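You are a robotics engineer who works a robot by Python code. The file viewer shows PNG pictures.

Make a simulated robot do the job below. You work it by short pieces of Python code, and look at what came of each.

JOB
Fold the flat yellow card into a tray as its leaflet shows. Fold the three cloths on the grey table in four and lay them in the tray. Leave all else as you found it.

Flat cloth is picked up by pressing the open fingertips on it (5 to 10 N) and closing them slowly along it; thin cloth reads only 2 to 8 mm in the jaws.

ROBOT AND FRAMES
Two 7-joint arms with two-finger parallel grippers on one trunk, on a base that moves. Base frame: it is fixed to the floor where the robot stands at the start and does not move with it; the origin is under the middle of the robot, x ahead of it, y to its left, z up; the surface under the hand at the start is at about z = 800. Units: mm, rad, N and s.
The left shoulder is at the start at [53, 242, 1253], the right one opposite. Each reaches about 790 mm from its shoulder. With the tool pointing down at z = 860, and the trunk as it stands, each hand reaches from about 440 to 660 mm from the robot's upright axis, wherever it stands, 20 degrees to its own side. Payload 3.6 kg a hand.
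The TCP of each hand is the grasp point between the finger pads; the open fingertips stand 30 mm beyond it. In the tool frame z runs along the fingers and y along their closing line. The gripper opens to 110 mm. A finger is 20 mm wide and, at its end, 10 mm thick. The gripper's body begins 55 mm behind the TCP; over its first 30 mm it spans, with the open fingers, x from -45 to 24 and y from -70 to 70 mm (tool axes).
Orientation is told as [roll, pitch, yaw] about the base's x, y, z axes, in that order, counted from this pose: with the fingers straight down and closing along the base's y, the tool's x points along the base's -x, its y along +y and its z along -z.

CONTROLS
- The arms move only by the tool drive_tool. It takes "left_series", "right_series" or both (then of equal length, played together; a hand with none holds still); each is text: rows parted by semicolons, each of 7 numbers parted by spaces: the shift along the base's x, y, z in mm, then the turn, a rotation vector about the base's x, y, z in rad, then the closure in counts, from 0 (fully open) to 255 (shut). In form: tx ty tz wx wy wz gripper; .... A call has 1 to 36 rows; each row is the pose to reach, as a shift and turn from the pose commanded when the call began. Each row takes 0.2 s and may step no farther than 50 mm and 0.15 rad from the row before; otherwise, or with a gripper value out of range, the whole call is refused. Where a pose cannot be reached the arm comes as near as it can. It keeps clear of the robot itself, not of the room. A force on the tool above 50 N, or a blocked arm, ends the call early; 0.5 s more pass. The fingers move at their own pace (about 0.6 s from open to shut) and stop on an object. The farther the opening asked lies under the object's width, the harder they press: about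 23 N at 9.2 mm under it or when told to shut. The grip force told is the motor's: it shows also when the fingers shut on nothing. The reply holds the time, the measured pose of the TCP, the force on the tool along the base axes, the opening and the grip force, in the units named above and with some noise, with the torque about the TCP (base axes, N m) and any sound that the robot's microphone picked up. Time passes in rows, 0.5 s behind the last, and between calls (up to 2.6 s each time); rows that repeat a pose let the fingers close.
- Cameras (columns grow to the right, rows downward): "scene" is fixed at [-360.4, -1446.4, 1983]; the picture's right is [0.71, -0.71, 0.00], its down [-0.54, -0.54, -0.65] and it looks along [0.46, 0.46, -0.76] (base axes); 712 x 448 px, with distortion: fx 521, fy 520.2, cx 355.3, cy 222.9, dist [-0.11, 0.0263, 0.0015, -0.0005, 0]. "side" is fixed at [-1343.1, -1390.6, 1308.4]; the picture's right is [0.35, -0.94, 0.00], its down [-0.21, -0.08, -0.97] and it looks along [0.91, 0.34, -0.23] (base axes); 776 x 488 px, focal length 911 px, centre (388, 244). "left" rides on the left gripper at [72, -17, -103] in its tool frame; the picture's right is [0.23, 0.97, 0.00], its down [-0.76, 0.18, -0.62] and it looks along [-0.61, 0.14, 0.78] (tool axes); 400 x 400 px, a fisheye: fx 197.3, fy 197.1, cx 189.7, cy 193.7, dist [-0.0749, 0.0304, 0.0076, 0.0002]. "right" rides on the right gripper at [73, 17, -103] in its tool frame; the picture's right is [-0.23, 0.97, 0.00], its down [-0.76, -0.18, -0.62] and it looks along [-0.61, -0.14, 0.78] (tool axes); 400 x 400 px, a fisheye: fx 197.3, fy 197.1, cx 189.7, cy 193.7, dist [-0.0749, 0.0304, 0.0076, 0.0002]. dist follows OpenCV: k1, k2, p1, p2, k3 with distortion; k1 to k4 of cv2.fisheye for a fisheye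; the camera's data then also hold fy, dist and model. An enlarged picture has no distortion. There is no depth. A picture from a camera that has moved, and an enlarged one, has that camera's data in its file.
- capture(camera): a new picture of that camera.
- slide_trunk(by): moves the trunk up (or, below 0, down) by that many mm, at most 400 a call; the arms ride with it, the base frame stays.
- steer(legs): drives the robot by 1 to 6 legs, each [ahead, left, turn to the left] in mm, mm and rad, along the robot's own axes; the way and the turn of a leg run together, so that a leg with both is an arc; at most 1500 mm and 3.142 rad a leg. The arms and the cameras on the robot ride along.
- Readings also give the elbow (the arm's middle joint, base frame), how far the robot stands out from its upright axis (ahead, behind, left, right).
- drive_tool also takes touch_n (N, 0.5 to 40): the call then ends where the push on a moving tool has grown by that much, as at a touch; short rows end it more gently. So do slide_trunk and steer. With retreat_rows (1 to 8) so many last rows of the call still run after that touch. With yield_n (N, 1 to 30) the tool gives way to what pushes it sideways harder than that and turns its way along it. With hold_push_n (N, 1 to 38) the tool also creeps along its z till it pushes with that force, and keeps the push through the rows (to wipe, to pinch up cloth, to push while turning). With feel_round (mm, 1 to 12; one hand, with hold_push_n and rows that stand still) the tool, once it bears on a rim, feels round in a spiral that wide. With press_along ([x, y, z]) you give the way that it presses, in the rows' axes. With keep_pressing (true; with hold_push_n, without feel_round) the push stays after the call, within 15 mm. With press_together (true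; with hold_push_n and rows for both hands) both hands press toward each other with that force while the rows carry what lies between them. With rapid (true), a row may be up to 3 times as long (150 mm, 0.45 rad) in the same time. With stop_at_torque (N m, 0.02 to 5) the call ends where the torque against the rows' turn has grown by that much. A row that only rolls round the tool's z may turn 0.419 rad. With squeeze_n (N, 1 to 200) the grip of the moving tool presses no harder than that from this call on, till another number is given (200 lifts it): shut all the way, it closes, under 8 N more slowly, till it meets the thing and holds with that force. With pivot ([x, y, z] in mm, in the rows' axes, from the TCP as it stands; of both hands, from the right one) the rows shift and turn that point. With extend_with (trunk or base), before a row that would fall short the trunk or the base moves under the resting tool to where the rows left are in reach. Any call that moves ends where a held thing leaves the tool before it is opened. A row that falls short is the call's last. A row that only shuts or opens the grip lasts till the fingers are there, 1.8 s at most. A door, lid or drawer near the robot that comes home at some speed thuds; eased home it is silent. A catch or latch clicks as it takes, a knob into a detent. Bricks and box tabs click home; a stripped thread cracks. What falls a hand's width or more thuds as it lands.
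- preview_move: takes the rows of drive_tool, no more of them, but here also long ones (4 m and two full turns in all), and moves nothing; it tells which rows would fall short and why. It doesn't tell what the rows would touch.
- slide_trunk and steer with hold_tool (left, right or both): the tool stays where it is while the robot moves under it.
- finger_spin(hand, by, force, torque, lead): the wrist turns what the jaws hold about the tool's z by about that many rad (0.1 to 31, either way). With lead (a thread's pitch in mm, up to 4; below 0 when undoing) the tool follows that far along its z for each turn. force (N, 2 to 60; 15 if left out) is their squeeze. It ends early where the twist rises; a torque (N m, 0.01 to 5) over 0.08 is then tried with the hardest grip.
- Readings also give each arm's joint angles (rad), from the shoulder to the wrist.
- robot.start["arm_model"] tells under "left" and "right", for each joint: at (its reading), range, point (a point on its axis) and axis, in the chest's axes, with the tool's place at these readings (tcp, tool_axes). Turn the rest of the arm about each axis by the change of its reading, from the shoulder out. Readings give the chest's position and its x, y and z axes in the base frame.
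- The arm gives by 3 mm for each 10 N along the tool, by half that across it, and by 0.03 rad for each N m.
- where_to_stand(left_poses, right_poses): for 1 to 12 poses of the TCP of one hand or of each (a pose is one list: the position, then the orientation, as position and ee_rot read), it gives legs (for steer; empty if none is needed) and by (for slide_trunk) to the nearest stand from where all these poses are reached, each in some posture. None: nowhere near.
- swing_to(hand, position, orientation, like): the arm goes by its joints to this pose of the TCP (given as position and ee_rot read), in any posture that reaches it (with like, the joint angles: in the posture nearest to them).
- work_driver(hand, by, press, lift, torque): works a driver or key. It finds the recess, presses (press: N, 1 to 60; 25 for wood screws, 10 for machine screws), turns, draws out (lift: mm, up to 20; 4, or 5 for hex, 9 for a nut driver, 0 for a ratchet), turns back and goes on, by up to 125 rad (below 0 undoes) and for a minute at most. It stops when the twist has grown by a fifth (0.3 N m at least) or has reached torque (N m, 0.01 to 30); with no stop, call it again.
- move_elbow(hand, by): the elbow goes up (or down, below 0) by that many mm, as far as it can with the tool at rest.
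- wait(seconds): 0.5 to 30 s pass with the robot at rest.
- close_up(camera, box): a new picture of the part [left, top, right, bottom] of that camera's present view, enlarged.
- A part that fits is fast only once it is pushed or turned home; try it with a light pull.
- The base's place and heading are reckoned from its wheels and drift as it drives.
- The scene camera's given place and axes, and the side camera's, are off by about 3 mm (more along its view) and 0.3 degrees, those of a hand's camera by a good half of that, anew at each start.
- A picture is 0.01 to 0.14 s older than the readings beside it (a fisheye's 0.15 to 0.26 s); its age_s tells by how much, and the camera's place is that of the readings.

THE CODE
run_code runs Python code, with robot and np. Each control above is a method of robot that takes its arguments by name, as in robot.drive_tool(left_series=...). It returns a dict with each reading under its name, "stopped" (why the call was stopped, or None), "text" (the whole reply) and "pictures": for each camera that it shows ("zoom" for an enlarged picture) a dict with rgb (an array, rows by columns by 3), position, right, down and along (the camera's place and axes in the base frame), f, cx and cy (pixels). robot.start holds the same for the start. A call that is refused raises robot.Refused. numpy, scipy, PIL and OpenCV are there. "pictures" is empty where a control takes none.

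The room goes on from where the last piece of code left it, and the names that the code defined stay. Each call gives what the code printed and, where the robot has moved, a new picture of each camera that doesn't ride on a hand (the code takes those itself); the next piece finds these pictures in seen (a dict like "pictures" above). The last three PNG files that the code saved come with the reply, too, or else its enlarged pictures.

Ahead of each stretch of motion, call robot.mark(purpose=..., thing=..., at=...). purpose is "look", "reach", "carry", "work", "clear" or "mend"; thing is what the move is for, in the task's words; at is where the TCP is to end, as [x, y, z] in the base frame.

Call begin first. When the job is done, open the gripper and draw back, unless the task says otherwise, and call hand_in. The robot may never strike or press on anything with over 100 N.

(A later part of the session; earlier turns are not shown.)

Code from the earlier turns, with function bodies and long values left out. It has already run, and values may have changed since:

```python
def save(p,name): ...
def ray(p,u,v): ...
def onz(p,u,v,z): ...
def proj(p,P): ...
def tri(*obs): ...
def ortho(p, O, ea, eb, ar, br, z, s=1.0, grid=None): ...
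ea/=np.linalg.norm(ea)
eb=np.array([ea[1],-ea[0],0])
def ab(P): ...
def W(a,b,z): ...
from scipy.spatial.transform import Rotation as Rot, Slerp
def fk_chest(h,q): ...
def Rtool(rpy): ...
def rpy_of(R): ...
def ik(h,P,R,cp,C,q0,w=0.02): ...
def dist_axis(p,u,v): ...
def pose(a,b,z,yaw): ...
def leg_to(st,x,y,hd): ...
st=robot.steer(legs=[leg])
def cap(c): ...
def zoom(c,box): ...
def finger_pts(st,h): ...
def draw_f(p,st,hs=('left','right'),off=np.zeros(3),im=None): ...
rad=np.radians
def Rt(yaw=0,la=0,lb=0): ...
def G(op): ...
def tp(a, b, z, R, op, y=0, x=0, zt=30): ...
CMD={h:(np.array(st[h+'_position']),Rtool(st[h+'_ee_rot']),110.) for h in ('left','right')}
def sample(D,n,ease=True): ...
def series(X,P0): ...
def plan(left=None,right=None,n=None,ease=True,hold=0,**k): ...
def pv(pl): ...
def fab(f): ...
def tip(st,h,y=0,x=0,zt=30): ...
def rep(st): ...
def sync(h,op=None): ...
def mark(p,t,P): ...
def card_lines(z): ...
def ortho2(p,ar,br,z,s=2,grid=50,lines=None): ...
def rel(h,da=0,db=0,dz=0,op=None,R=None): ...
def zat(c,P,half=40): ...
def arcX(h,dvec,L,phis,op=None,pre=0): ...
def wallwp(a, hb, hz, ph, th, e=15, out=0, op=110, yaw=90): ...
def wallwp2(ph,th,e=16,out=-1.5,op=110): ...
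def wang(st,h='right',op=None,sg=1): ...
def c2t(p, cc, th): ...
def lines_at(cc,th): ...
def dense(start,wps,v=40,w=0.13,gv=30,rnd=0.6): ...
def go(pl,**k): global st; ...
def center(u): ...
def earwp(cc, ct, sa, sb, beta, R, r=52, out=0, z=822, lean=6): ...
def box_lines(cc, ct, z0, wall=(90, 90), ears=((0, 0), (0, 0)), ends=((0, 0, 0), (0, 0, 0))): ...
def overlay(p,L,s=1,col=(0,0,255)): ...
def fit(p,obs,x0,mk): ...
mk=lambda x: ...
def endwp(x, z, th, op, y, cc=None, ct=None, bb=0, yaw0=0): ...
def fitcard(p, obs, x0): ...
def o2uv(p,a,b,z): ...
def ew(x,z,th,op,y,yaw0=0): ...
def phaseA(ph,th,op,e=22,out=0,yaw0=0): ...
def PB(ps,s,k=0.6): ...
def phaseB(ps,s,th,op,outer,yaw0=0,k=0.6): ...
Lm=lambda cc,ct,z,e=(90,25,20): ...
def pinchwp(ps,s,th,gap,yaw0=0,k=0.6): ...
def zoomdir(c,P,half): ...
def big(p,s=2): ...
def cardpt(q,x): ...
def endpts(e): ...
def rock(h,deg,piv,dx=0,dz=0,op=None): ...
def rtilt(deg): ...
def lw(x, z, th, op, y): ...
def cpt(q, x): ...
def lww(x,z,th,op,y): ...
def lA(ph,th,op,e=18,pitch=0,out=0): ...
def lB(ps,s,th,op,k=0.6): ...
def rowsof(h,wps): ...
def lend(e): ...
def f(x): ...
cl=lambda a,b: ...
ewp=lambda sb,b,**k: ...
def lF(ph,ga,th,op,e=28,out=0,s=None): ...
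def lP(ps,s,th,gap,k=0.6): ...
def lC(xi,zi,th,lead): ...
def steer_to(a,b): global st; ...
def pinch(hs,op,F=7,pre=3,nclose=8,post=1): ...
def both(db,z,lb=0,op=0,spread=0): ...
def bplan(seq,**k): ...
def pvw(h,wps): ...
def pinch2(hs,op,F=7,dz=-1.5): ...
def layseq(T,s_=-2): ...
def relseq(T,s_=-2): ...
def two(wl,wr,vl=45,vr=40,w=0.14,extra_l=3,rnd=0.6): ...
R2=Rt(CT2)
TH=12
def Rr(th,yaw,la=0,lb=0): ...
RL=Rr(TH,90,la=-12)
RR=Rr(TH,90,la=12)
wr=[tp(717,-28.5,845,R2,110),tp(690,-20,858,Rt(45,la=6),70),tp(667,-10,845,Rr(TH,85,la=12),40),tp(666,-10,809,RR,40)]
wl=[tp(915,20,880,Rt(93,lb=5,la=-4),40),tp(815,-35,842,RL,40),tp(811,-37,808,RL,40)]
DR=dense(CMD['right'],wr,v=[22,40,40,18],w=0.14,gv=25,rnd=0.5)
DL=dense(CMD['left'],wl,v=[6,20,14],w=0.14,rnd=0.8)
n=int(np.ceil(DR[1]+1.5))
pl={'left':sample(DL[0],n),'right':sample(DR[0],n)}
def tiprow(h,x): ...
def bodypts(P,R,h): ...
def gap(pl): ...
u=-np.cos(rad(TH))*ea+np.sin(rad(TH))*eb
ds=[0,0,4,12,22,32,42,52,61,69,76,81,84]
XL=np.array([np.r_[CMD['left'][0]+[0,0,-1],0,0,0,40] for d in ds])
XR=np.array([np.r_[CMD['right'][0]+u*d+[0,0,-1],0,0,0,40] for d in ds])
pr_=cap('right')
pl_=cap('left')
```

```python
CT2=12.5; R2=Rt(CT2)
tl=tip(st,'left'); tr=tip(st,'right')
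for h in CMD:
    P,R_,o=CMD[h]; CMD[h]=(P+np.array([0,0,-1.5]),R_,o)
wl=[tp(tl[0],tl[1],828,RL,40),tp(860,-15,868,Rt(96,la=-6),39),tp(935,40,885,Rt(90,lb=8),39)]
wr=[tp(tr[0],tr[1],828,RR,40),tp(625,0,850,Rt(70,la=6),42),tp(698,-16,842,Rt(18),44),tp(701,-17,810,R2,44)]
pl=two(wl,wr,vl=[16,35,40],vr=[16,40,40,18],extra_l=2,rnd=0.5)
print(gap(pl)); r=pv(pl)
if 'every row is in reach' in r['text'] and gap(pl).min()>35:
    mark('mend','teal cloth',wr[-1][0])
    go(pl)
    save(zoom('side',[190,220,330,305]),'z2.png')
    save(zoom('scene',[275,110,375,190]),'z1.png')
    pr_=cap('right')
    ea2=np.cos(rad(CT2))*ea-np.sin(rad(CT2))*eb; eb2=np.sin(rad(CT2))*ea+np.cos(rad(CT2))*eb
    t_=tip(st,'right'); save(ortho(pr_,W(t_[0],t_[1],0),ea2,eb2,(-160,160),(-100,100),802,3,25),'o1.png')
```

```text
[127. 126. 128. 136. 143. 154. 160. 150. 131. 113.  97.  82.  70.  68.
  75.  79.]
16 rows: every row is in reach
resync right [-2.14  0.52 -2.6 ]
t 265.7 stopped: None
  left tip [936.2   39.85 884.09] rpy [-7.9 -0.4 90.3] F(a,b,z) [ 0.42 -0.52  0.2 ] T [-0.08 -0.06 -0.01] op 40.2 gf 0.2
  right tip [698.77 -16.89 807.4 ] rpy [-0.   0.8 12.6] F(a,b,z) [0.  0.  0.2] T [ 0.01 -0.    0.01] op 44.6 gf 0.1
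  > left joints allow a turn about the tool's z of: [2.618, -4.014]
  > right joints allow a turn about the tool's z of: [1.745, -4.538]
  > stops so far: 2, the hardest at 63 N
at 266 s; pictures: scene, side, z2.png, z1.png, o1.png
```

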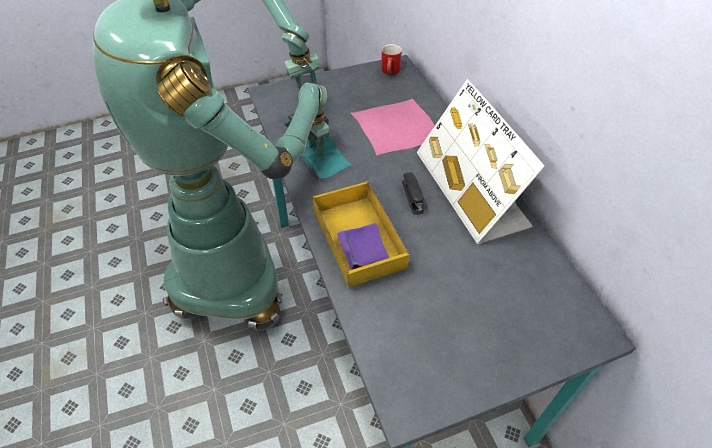

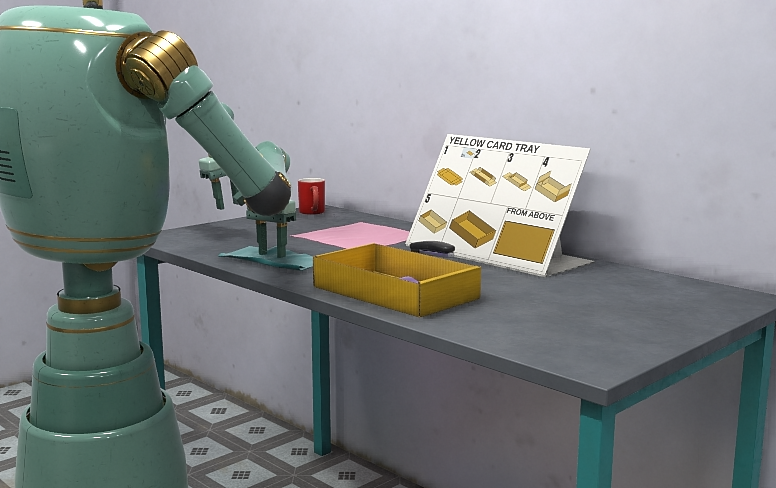

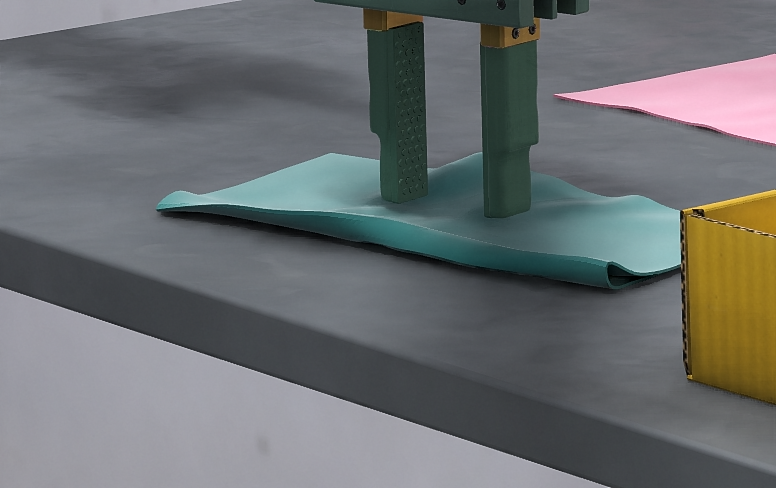

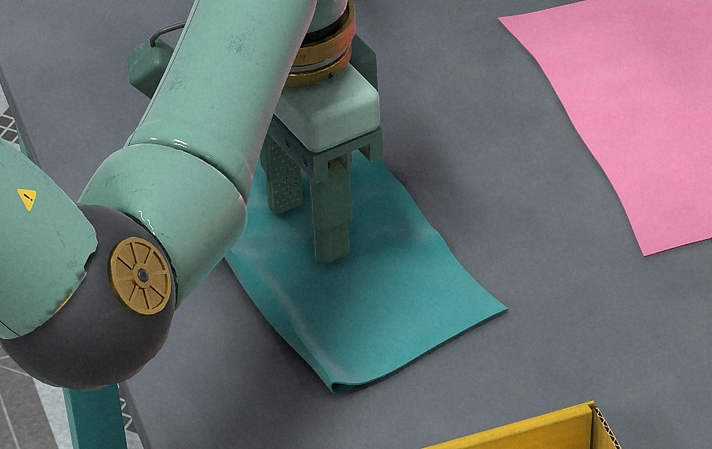

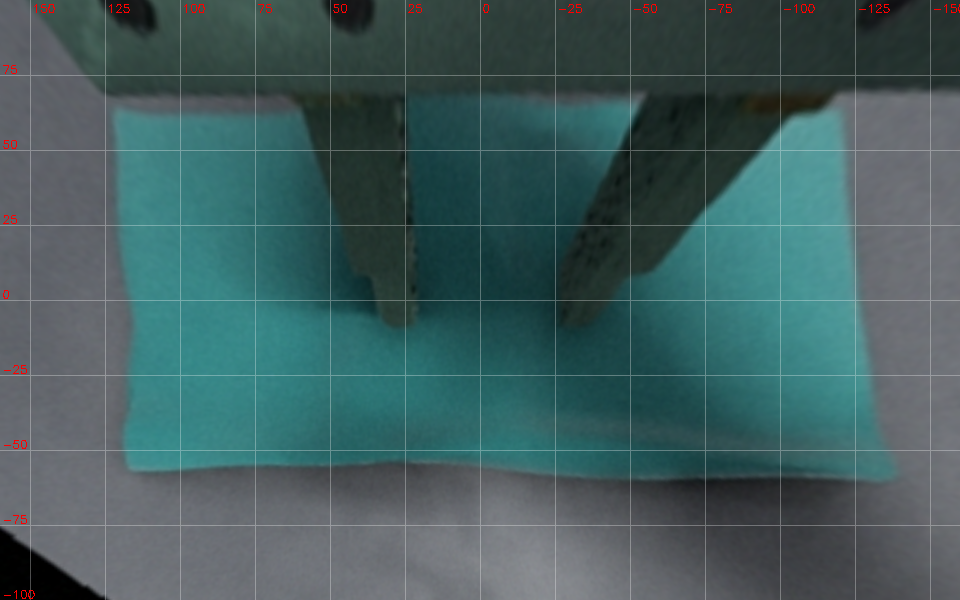

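```python
t_=tip(st,'right'); c_=np.array(t_[:2])+c2t((-3,0),(0,0),CT2)
CT2=13.5; R2=Rt(CT2)
mark('reach','teal cloth',tp(c_[0],c_[1],801,R2,0)[0])
go(plan(right=[tp(c_[0],c_[1],805,R2,45)],n=1))
P=CMD['right'][0]+np.array([0,0,-2])
X=np.array([np.r_[P,0,0,0,o] for o in [45,45,45,38,30,22,14,7,0,0]])
go({'right':X},hold_push_n=10)
save(zoom('side',[205,225,325,300]),'z2.png')
save(zoom('scene',[285,120,365,185]),'z1.png')
def handortho(name,z=802):
    p=cap('right'); ea2=np.cos(rad(CT2))*ea-np.sin(rad(CT2))*eb; eb2=np.sin(rad(CT2))*ea+np.cos(rad(CT2))*eb
    t_=tip(st,'right'); save(ortho(p,W(t_[0],t_[1],0),ea2,eb2,(-160,160),(-100,100),z,3,25),name)
handortho('o1.png')
```

```text
t 266.2 stopped: None
  left tip [936.07  39.74 884.08] rpy [-7.8 -0.4 90.4] F(a,b,z) [ 0.42 -0.52 -0.1 ] T [-0.08 -0.06  0.  ] op 40.2 gf 0.0
  right tip [695.3 -16.3 805.3] rpy [ 0.2 -0.2 13.4] F(a,b,z) [0.21 0.23 0.2 ] T [ 0.04 -0.01  0.  ] op 44.6 gf 0.1
  > right joints allow a turn about the tool's z of: [1.92, -4.538]
  > stops so far: 2, the hardest at 63 N
t 273.4 stopped: None
  left tip [936.34  39.32 884.29] rpy [-7.9 -0.3 90.3] F(a,b,z) [ 0.28 -0.35 -0.1 ] T [-0.06 -0.04 -0.01] op 40.2 gf 0.0
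  right tip [696.92 -15.93 801.4 ] rpy [ 0.2 -0.2 13.6] F(a,b,z) [ 1.73 -0.78 11.1 ] T [ 0.05  0.03 -0.01] op 3.4 gf 9.8
  > right joints allow a turn about the tool's z of: [1.92, -4.363]
  > stops so far: 2, the hardest at 63 N
at 273 s; pictures: scene, side, z2.png, z1.png, o1.png
```

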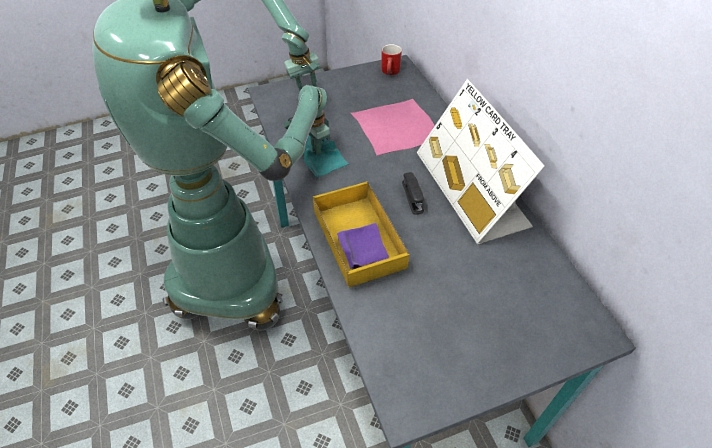

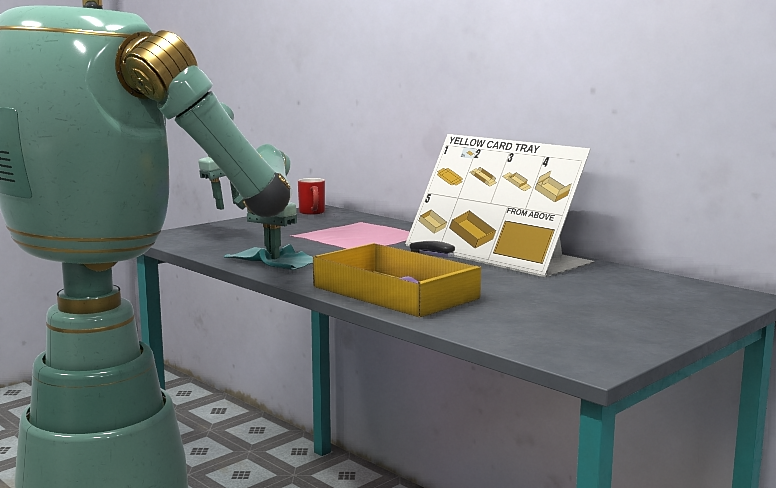

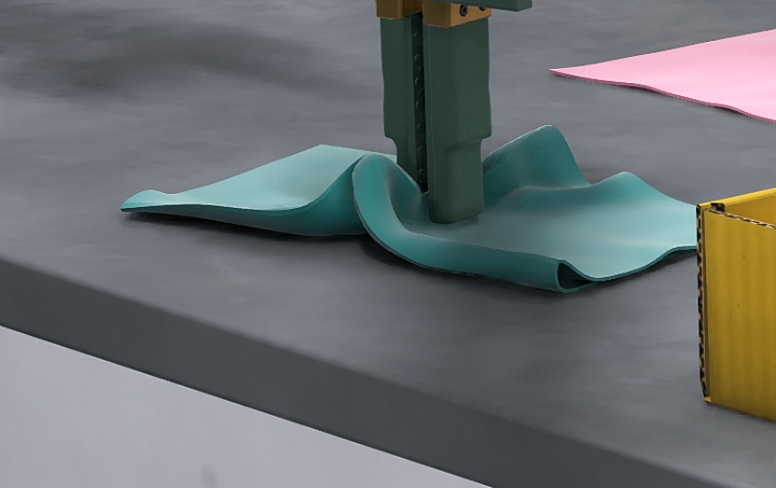

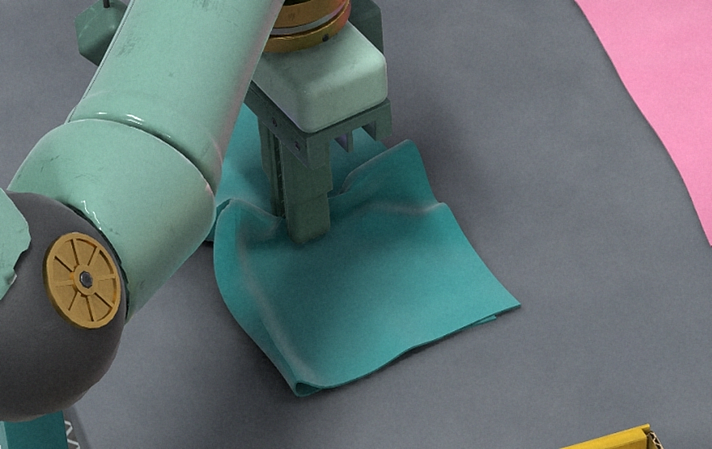

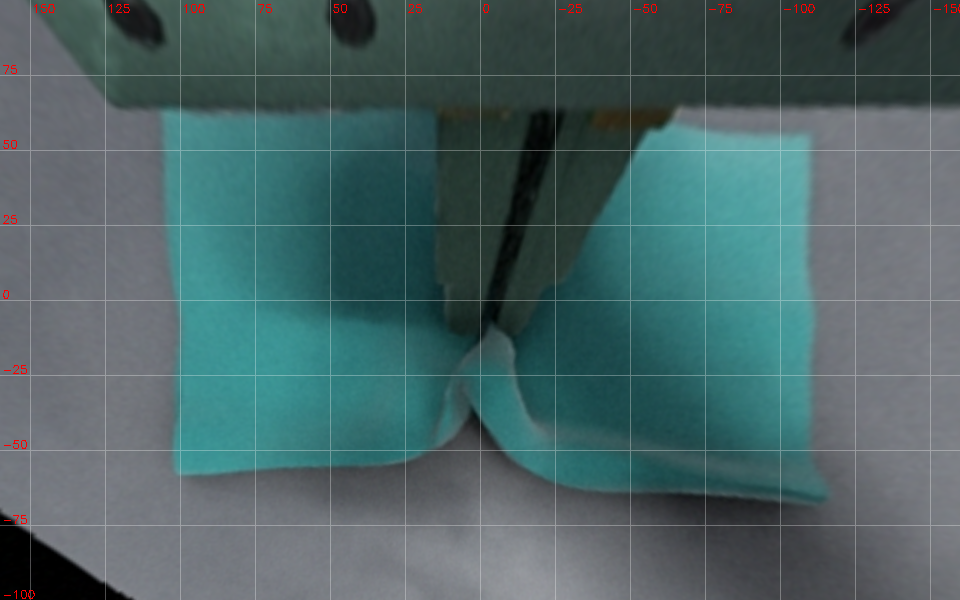

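```python
t_=tip(st,'right')
mark('work','teal cloth',tp(t_[0],t_[1],850,R2,0)[0])
P,R_,o=CMD['right']; CMD['right']=(P+np.array([0,0,-3]),R_,0)
go(plan(right=[tp(t_[0],t_[1],850,R2,0)],v=12))
save(zoom('side',[205,212,335,298]),'z2.png')
save(zoom('scene',[280,112,370,188]),'z1.png')
handortho('o1.png')
```

```text
resync right [-1.1  -0.72 -1.3 ]
t 274.9 stopped: None
  left tip [936.29  39.75 884.08] rpy [-7.8 -0.4 90.4] F(a,b,z) [ 0.33 -0.48 -0.1 ] T [-0.08 -0.04  0.  ] op 40.2 gf 0.1
  right tip [695.83 -16.65 848.7 ] rpy [ 0.   0.  13.6] F(a,b,z) [0.11 0.5  0.2 ] T [ 0.07 -0.01  0.02] op 3.4 gf 9.8
  > right joints allow a turn about the tool's z of: [1.396, -4.538]
  > stops so far: 2, the hardest at 63 N
at 275 s; pictures: scene, side, z2.png, z1.png, o1.png
```

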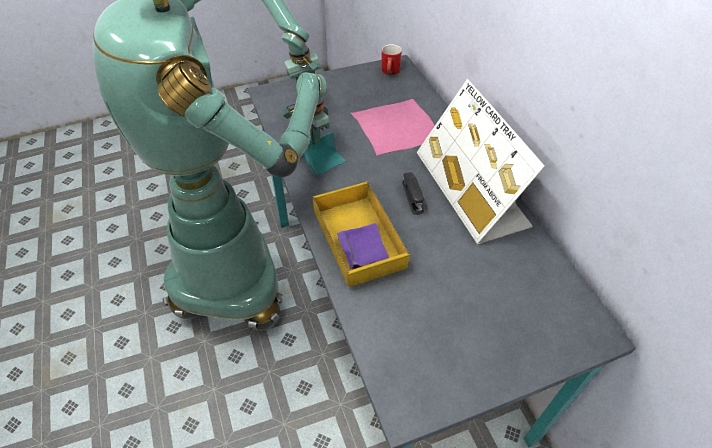

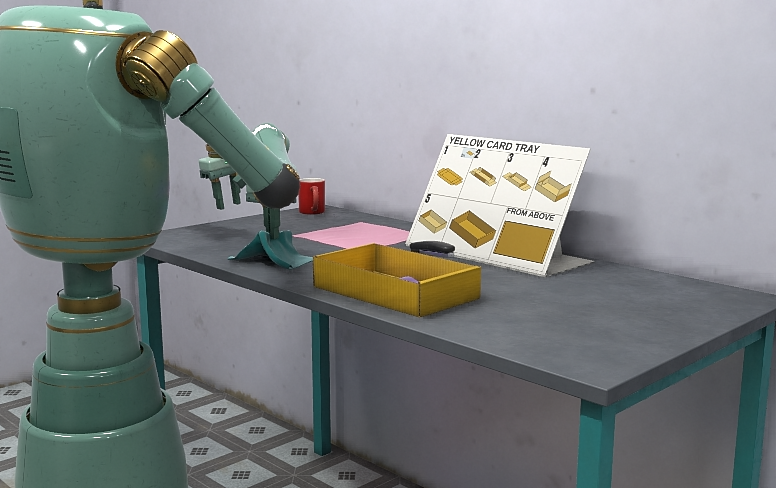

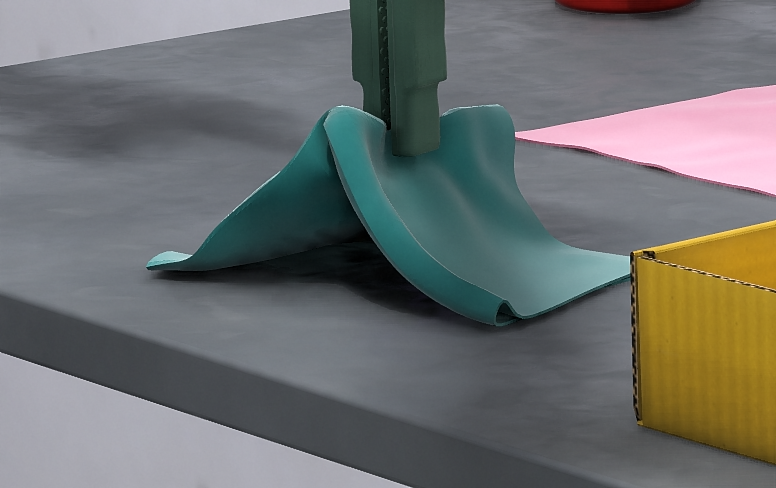

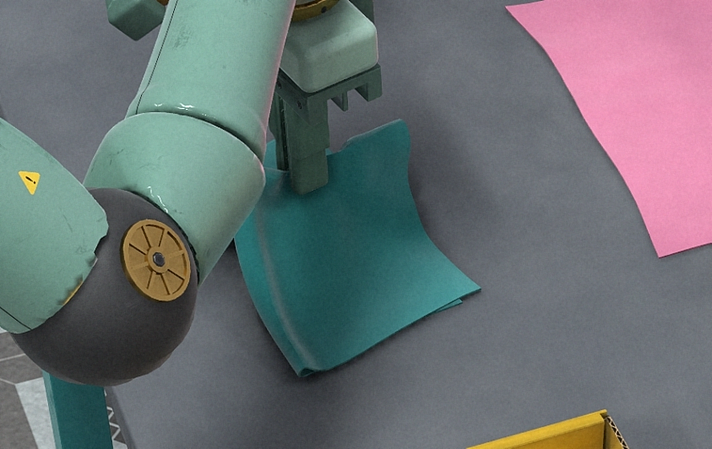

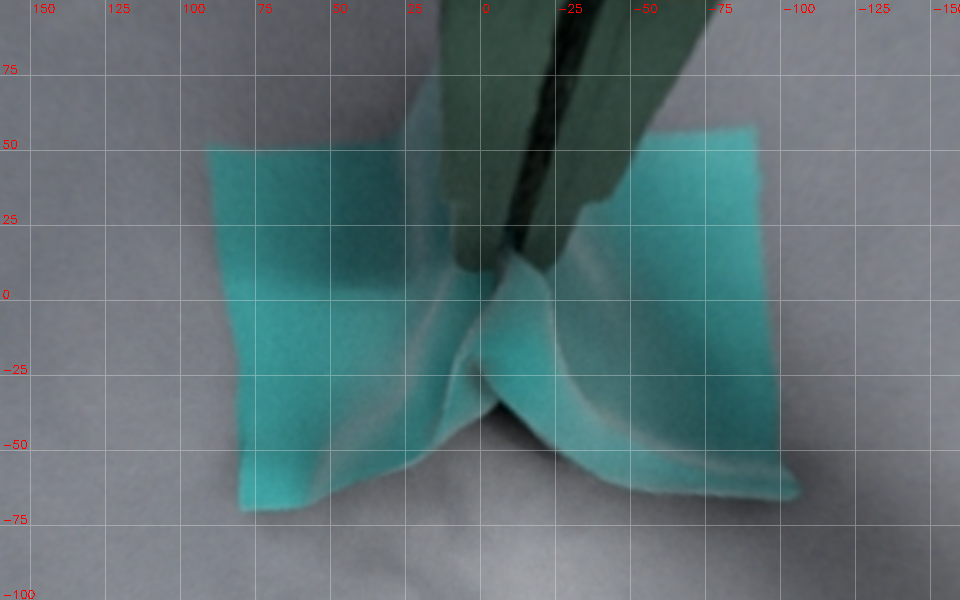

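```python
wr=[tp(693,-17,945,R2,0),tp(620,-18,998,Rt(9),0),tp(440,-20,1000,Rt(1,la=6),0),tp(385,-20,980,Rt(0,la=10),0),tp(375,-20,940,Rt(0,la=12),0)]
pl=plan(right=wr,v=[22,28,30,24,18],rnd=0.8)
r=pv(pl)
if 'every row is in reach' in r['text']:
    mark('carry','teal cloth',wr[-1][0])
    go(pl)
    save(zoom('side',[280,190,470,320]),'z2.png')
    zs=zoom('scene',[290,150,420,280]); save(zs,'z1.png')
    pr_=cap('right'); save(ortho2(pr_,(140,520),(-140,110),815,s=2.5,grid=25),'o2.png')
```

```text
21 rows: every row is in reach
t 279.7 stopped: None
  left tip [936.07  39.8  884.09] rpy [-7.9 -0.4 90.4] F(a,b,z) [-0.02 -0.54 -0.1 ] T [-0.08  0.    0.  ] op 40.2 gf 0.1
  right tip [374.25 -19.8  939.93] rpy [11.7 -0.1 -0.2] F(a,b,z) [ 0.5  -0.11  0.1 ] T [-0.03 -0.06  0.01] op 3.4 gf 9.5
  > right joints allow a turn about the tool's z of: [2.094, -4.363]
  > stops so far: 2, the hardest at 63 N
at 280 s; pictures: scene, side, z2.png, z1.png, o2.png
```

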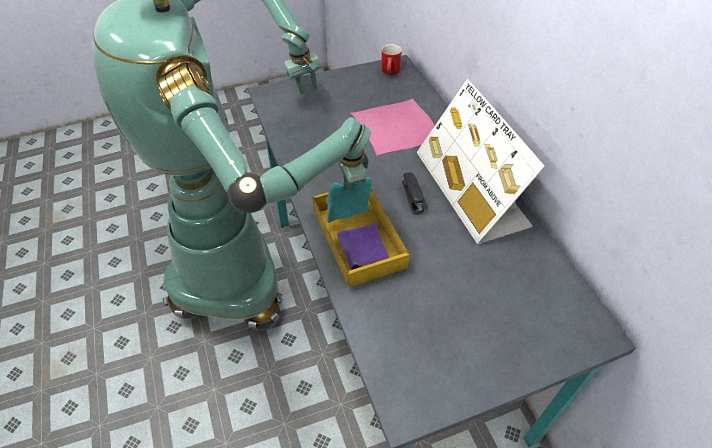

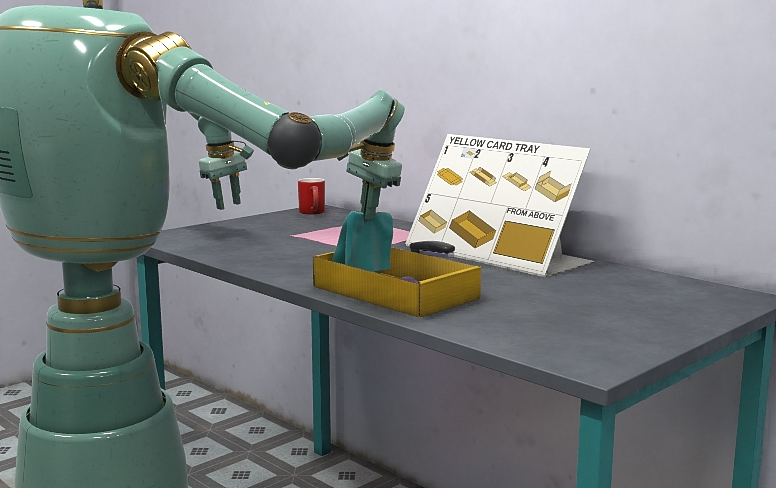

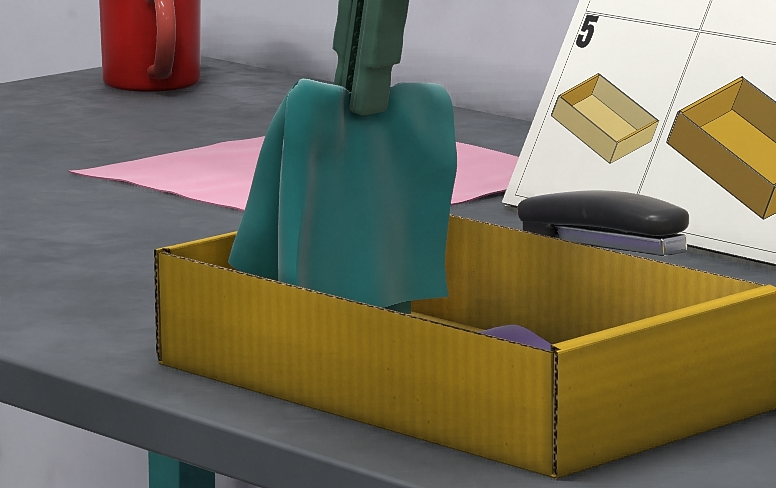

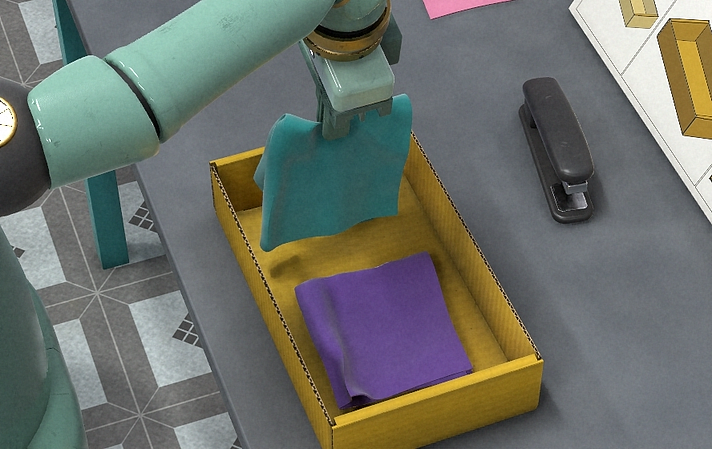

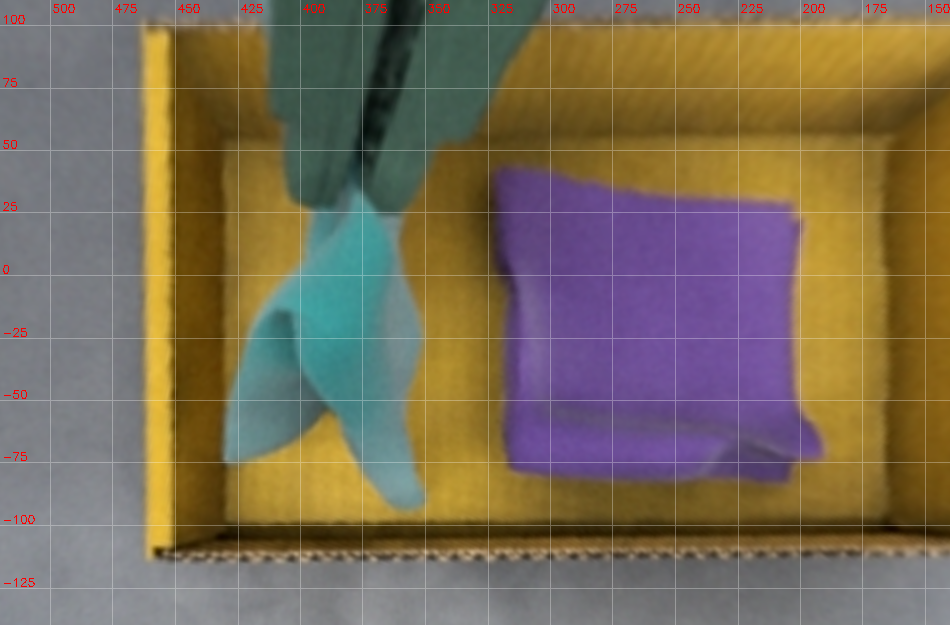

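```python
zd=zoom('side',[280,190,470,320])
X,e=tri((zd,447,298),(zs,398,214)); print('far corner of front half',ab(X),e)
X,e=tri((zs,266,250),(pr_,*proj(pr_,W(355,-92,815))[0])); print('near corner front',ab(X),e)
X,e=tri((zs,256,180),(pr_,*proj(pr_,W(430,-74,815))[0])); print('near corner back',ab(X),e)
o,d=ray(zd,408,311); o=ab(o); d=np.array([d@ea,d@eb,d[2]])
for a in (365,380,400,420): print(a,(o+d*(a-o[0])/d[0]).round(0))
save(zoom('side',[325,205,405,285]),'z2.png'); save(zoom('right',[130,70,260,200]),'h.png')
```

```text
far corner of front half [363.18  31.72 824.19] [2.3, 2.3]
near corner front [355.96 -92.49 837.19] [0.5, 0.5]
near corner back [420.66 -78.05 853.42] [1.4, 1.4]
365 [365.   6. 820.]
380 [380.  20. 815.]
400 [400.  40. 807.]
420 [420.  60. 800.]
at 280 s; pictures: z2.png, h.png
```

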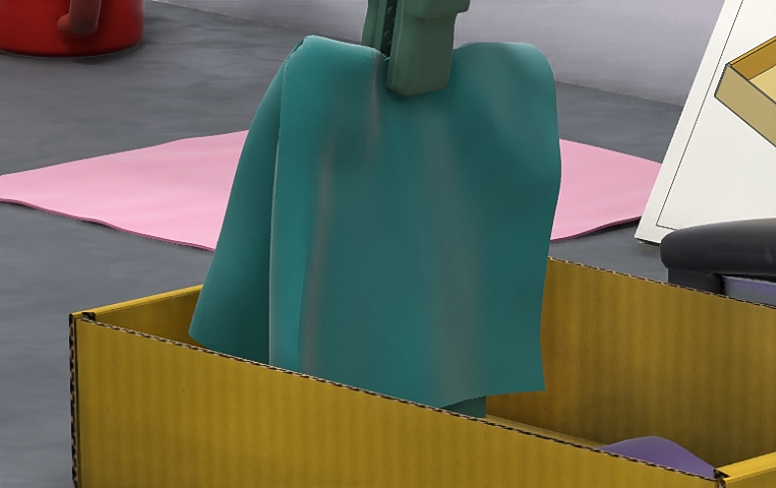

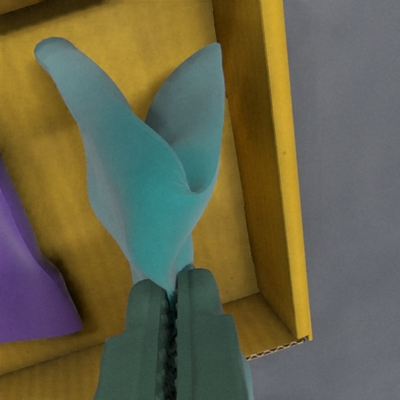

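```python
B=-15
wr=[tp(398,B,930,Rt(0,la=14),0),tp(398,B,919,Rt(0,la=15),0),tp(372,B,906,Rt(0,la=18),0),tp(340,B,886,Rt(0,la=22),0),tp(310,B,860,Rt(0,la=25),0),tp(286,B,837,Rt(0,la=27),0),tp(274,B,828,Rt(0,la=28),0)]
pl=plan(right=wr,v=[14,10,16,16,16,16,14],rnd=0.4)
r=pv(pl)
if 'every row is in reach' in r['text']:
    mark('carry','teal cloth',wr[-1][0])
    go(pl)
    save(zoom('scene',[300,165,420,285]),'z1.png')
    pr_=cap('right'); save(big(pr_,2),'h.png')
    save(ortho2(pr_,(100,480),(-140,110),810,s=2.5,grid=25),'o2.png')
```

```text
15 rows: every row is in reach
t 283.9 stopped: None
  left tip [936.2   39.79 883.98] rpy [-7.8 -0.4 90.4] F(a,b,z) [ 0.19 -0.31 -0.1 ] T [-0.05 -0.01  0.01] op 40.2 gf 0.1
  right tip [273.17 -14.94 827.46] rpy [27.8  0.1 -0.2] F(a,b,z) [ 0.96 -0.54  0.  ] T [-0.07 -0.11 -0.03] op 3.4 gf 9.6
  > right joints allow a turn about the tool's z of: [2.793, -3.316]
  > stops so far: 2, the hardest at 63 N
at 284 s; pictures: scene, side, z1.png, h.png, o2.png
```

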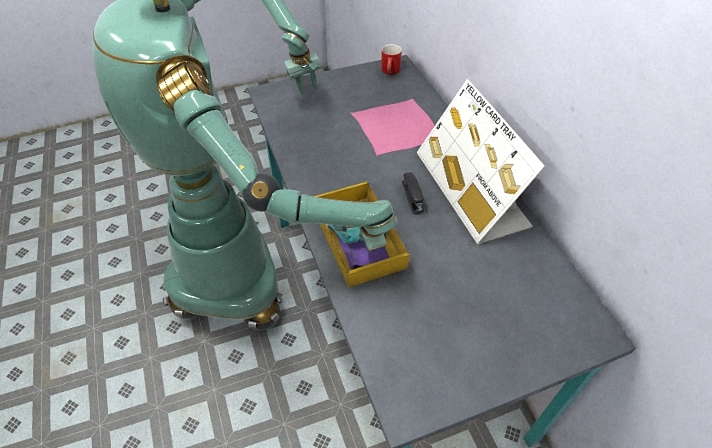

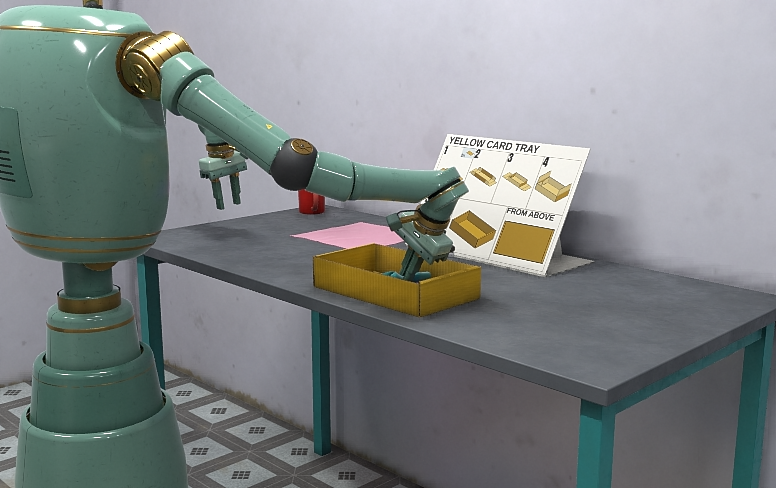

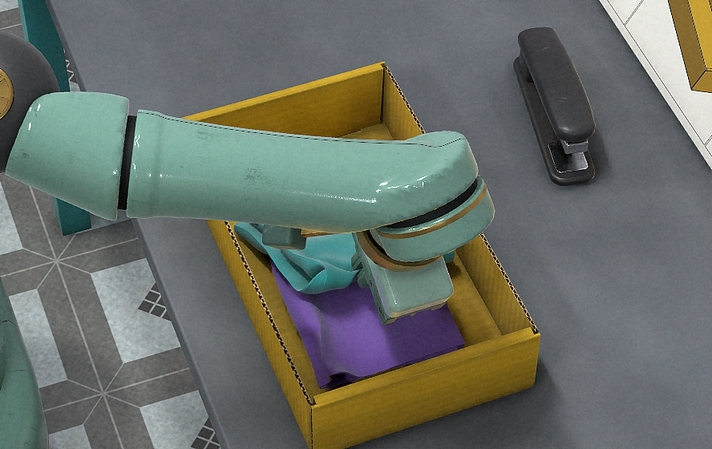

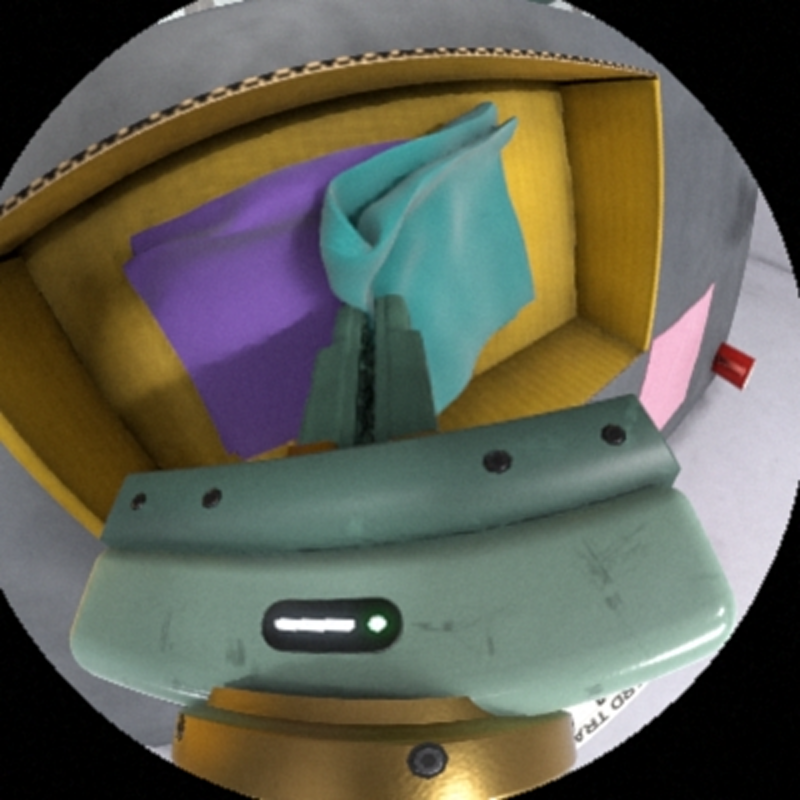

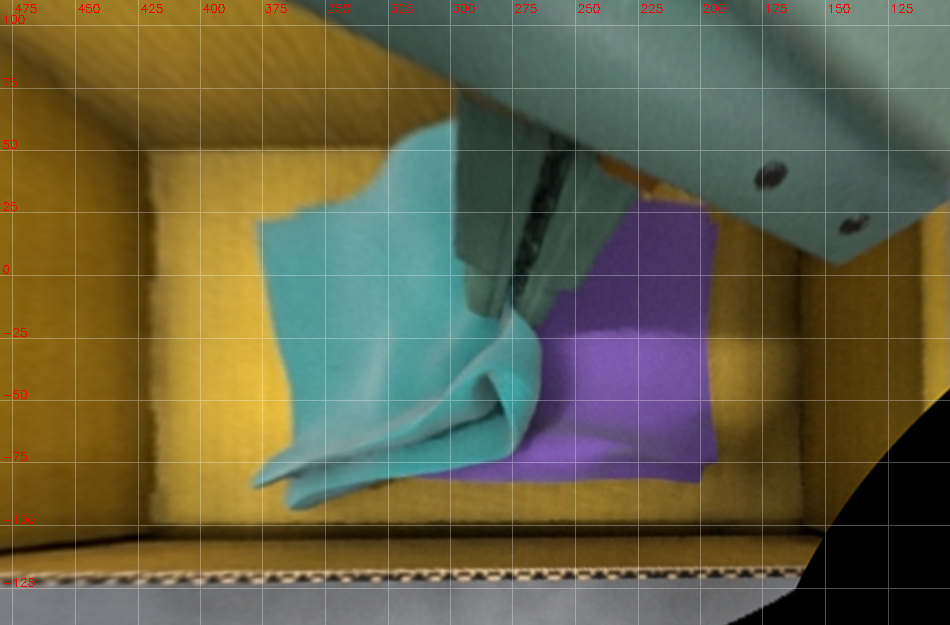

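```python
save(zoom('side',[355,240,465,310]),'z2.png'); save(zoom('scene',[325,215,395,270]),'z1.png'); save(zoom('right',[140,40,290,220]),'h.png')
```

```text
at 284 s; pictures: z2.png, z1.png, h.png
```

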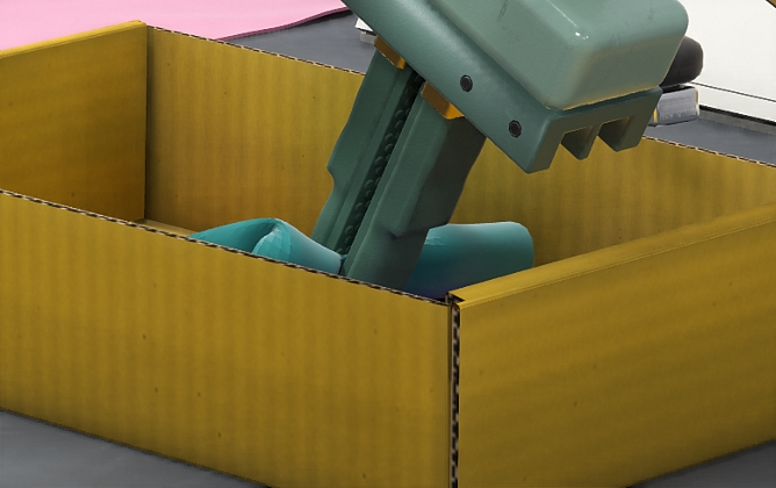

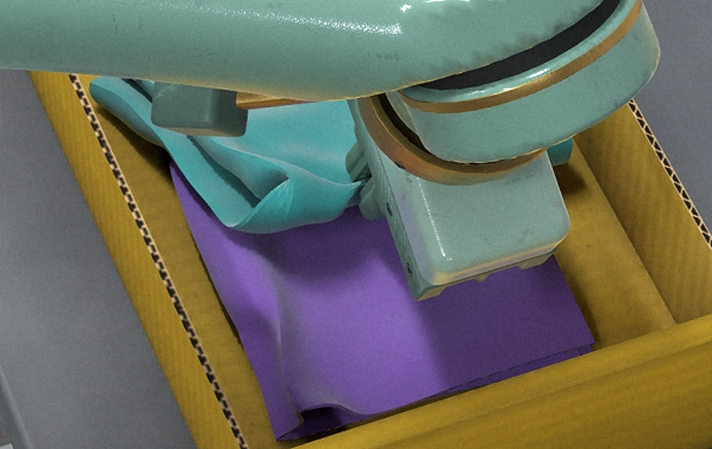

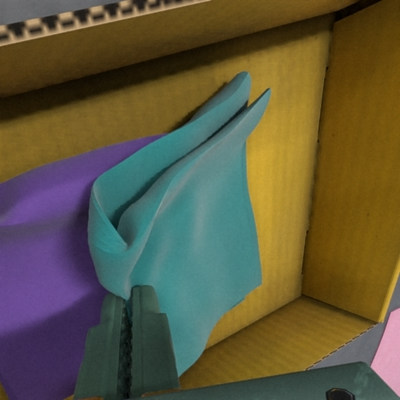

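```python
wr=[tp(273,B,829,Rt(0,la=28),22),tp(264,B,850,Rt(0,la=27),30),tp(262,B,895,Rt(2,la=16),36)]
pl=plan(right=wr,v=[16,16,24],gv=12,rnd=0.4)
r=pv(pl)
if 'every row is in reach' in r['text']:
    mark('clear','teal cloth',wr[-1][0])
    go(pl)
    save(zoom('side',[340,230,470,315]),'z2.png')
    save(zoom('scene',[310,185,410,275]),'z1.png')
    pr_=cap('right')
    save(ortho2(pr_,(100,480),(-140,110),812,s=2.5,grid=25),'o2.png')
```

```text
7 rows: every row is in reach
t 285.8 stopped: None
  left tip [936.02  39.65 883.98] rpy [-7.8 -0.4 90.3] F(a,b,z) [ 0.11 -0.49  0.  ] T [-0.08 -0.02  0.  ] op 40.2 gf 0.0
  right tip [261.84 -14.55 894.34] rpy [15.8 -0.4  1.5] F(a,b,z) [ 0.81 -0.15 -0.1 ] T [-0.03 -0.07 -0.01] op 35.2 gf 0.0
  > right joints allow a turn about the tool's z of: [2.618, -3.84]
  > stops so far: 2, the hardest at 63 N
at 286 s; pictures: scene, side, z2.png, z1.png, o2.png
```

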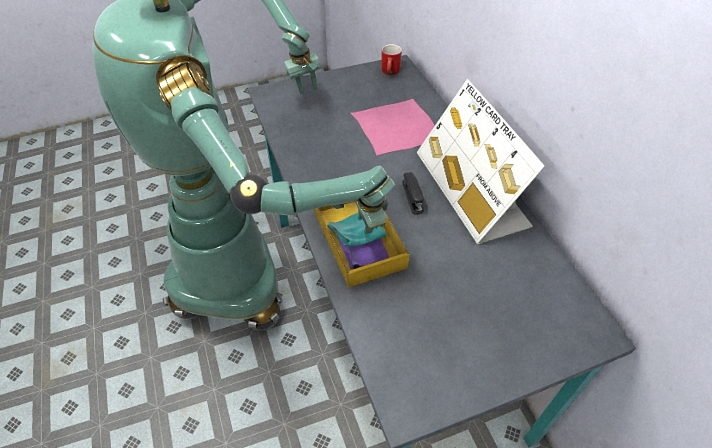

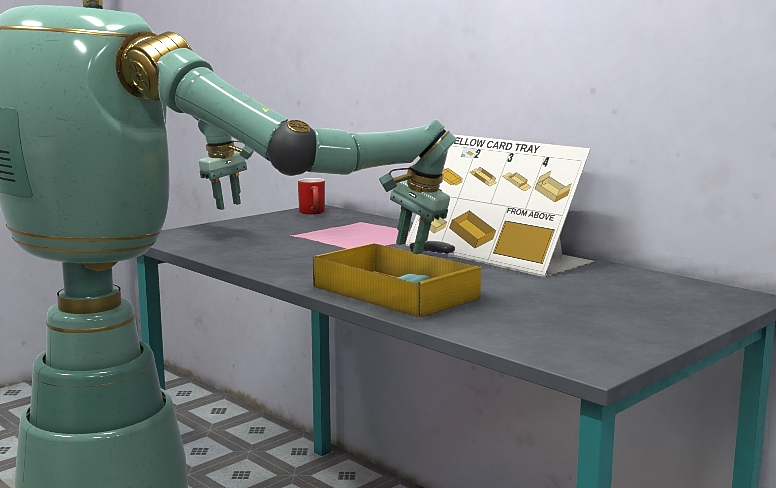

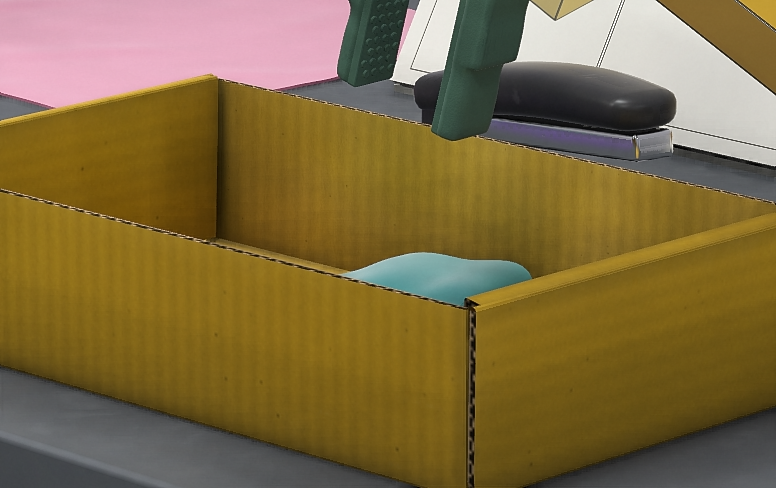

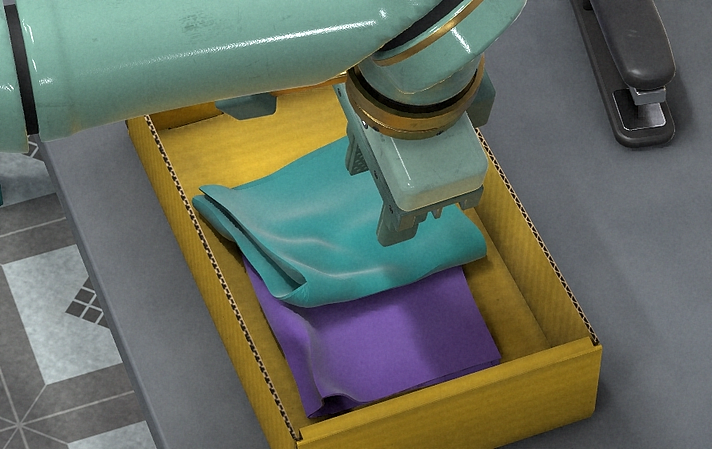

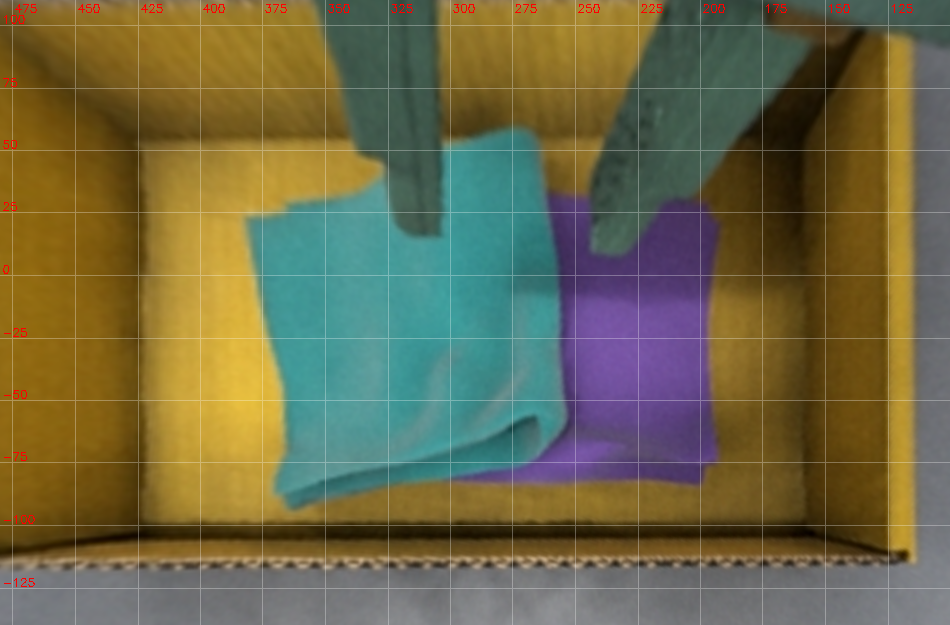

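```python
RD=Rt(90,lb=12)
wr=[tp(380,10,935,Rt(25,la=6),39),tp(590,170,890,Rt(80,lb=10),39),tp(636,222,835,RD,39),tp(636,224,812,RD,39)]
wl=[tp(840,200,860,RD,39),tp(827,229,811,RD,39)]
DR=dense(CMD['right'],wr,v=[42,42,35,16],w=0.14); DL=dense(CMD['left'],wl,v=[30,16])
n=int(np.ceil(DR[1]+1.5)); nl=int(np.ceil(DL[1]+3))
XL=sample(DL[0],nl); XL=np.vstack([np.r_[CMD['left'][0],0,0,0,CMD['left'][2]][None]]*(n-nl)+[XL])
pl={'left':XL,'right':sample(DR[0],n)}
print(gap(pl)); r=pv(pl)
if 'every row is in reach' in r['text'] and gap(pl).min()>30:
    mark('reach','pink cloth',wr[-1][0])
    go(pl)
    save(zoom('side',[270,170,470,296]),'z2.png')
    pr_=cap('right'); save(ortho2(pr_,(540,790),(130,450),800,s=2.2,grid=25),'o1.png')
    pl_=cap('left'); save(ortho2(pl_,(680,930),(130,450),799.5,s=2.2,grid=25),'o2.png')
```

```text
[515. 472. 428. 382. 337. 294. 254. 217. 183. 152. 120.  92.  70.  56.
  50.  49.]
16 rows: left hand would fall short: row 13, 14, 15, 16 (row 13: the arm is stretched; short by 9.0 mm and 0.0 rad; the last pose is in reach with the trunk moved by -150.0 mm; with extend_with the robot looks for a place from which the rows are in reach)
at 286 s; pictures: scene, side
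```

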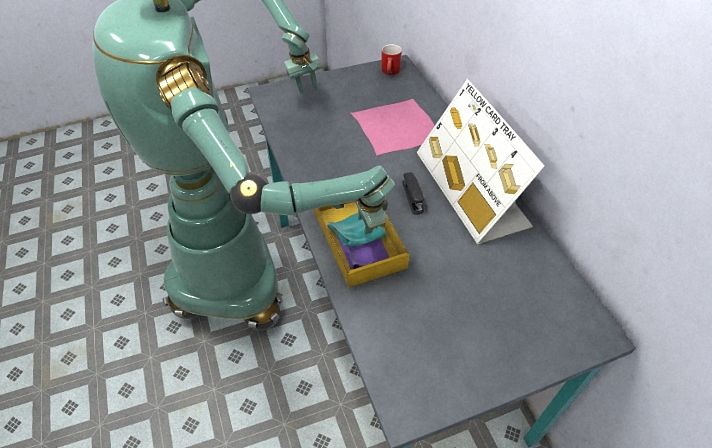

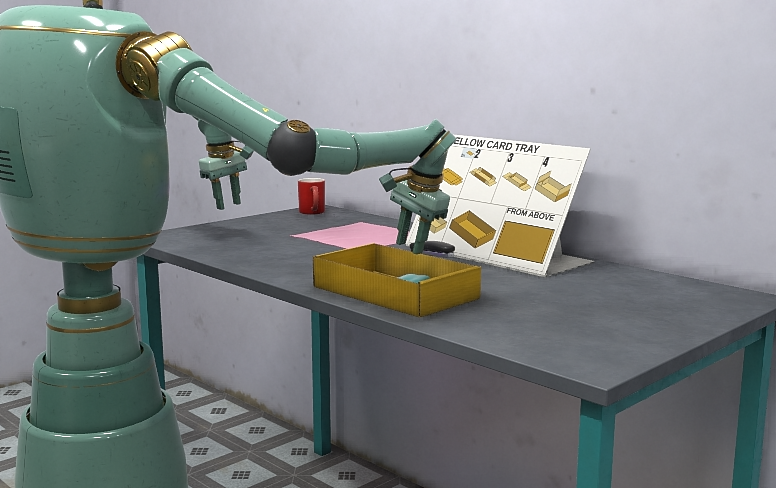

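```python
for T in (20,25,30):
    RD=Rt(90,lb=T); dz=29.5*np.sin(rad(T)); db=29.5*np.cos(rad(T))
    print(T)
    pvw('left',[tp(840,190,860,RD,39),tp(827,199+db,799+dz,RD,39),tp(827,20+db,799+dz,RD,39),tp(827,60+db,840,Rt(90,lb=10),39),tp(827,127,800,Rt(90),39)])
    pvw('right',[tp(590,170,890,Rt(80,lb=10),39),tp(636,194+db,799+dz,RD,39),tp(636,15+db,799+dz,RD,39),tp(636,122,800,Rt(90),39)])
```

```text
20
left hand would fall short: row 2 (row 2: the arm is stretched; short by 10.0 mm and 0.0 rad; another posture of the arm reaches the last pose; with extend_with the robot looks for a place from which the rows are in reach)
every row is in reach
25
every row is in reach
every row is in reach
30
every row is in reach
every row is in reach
at 286 s; pictures: scene, side
```

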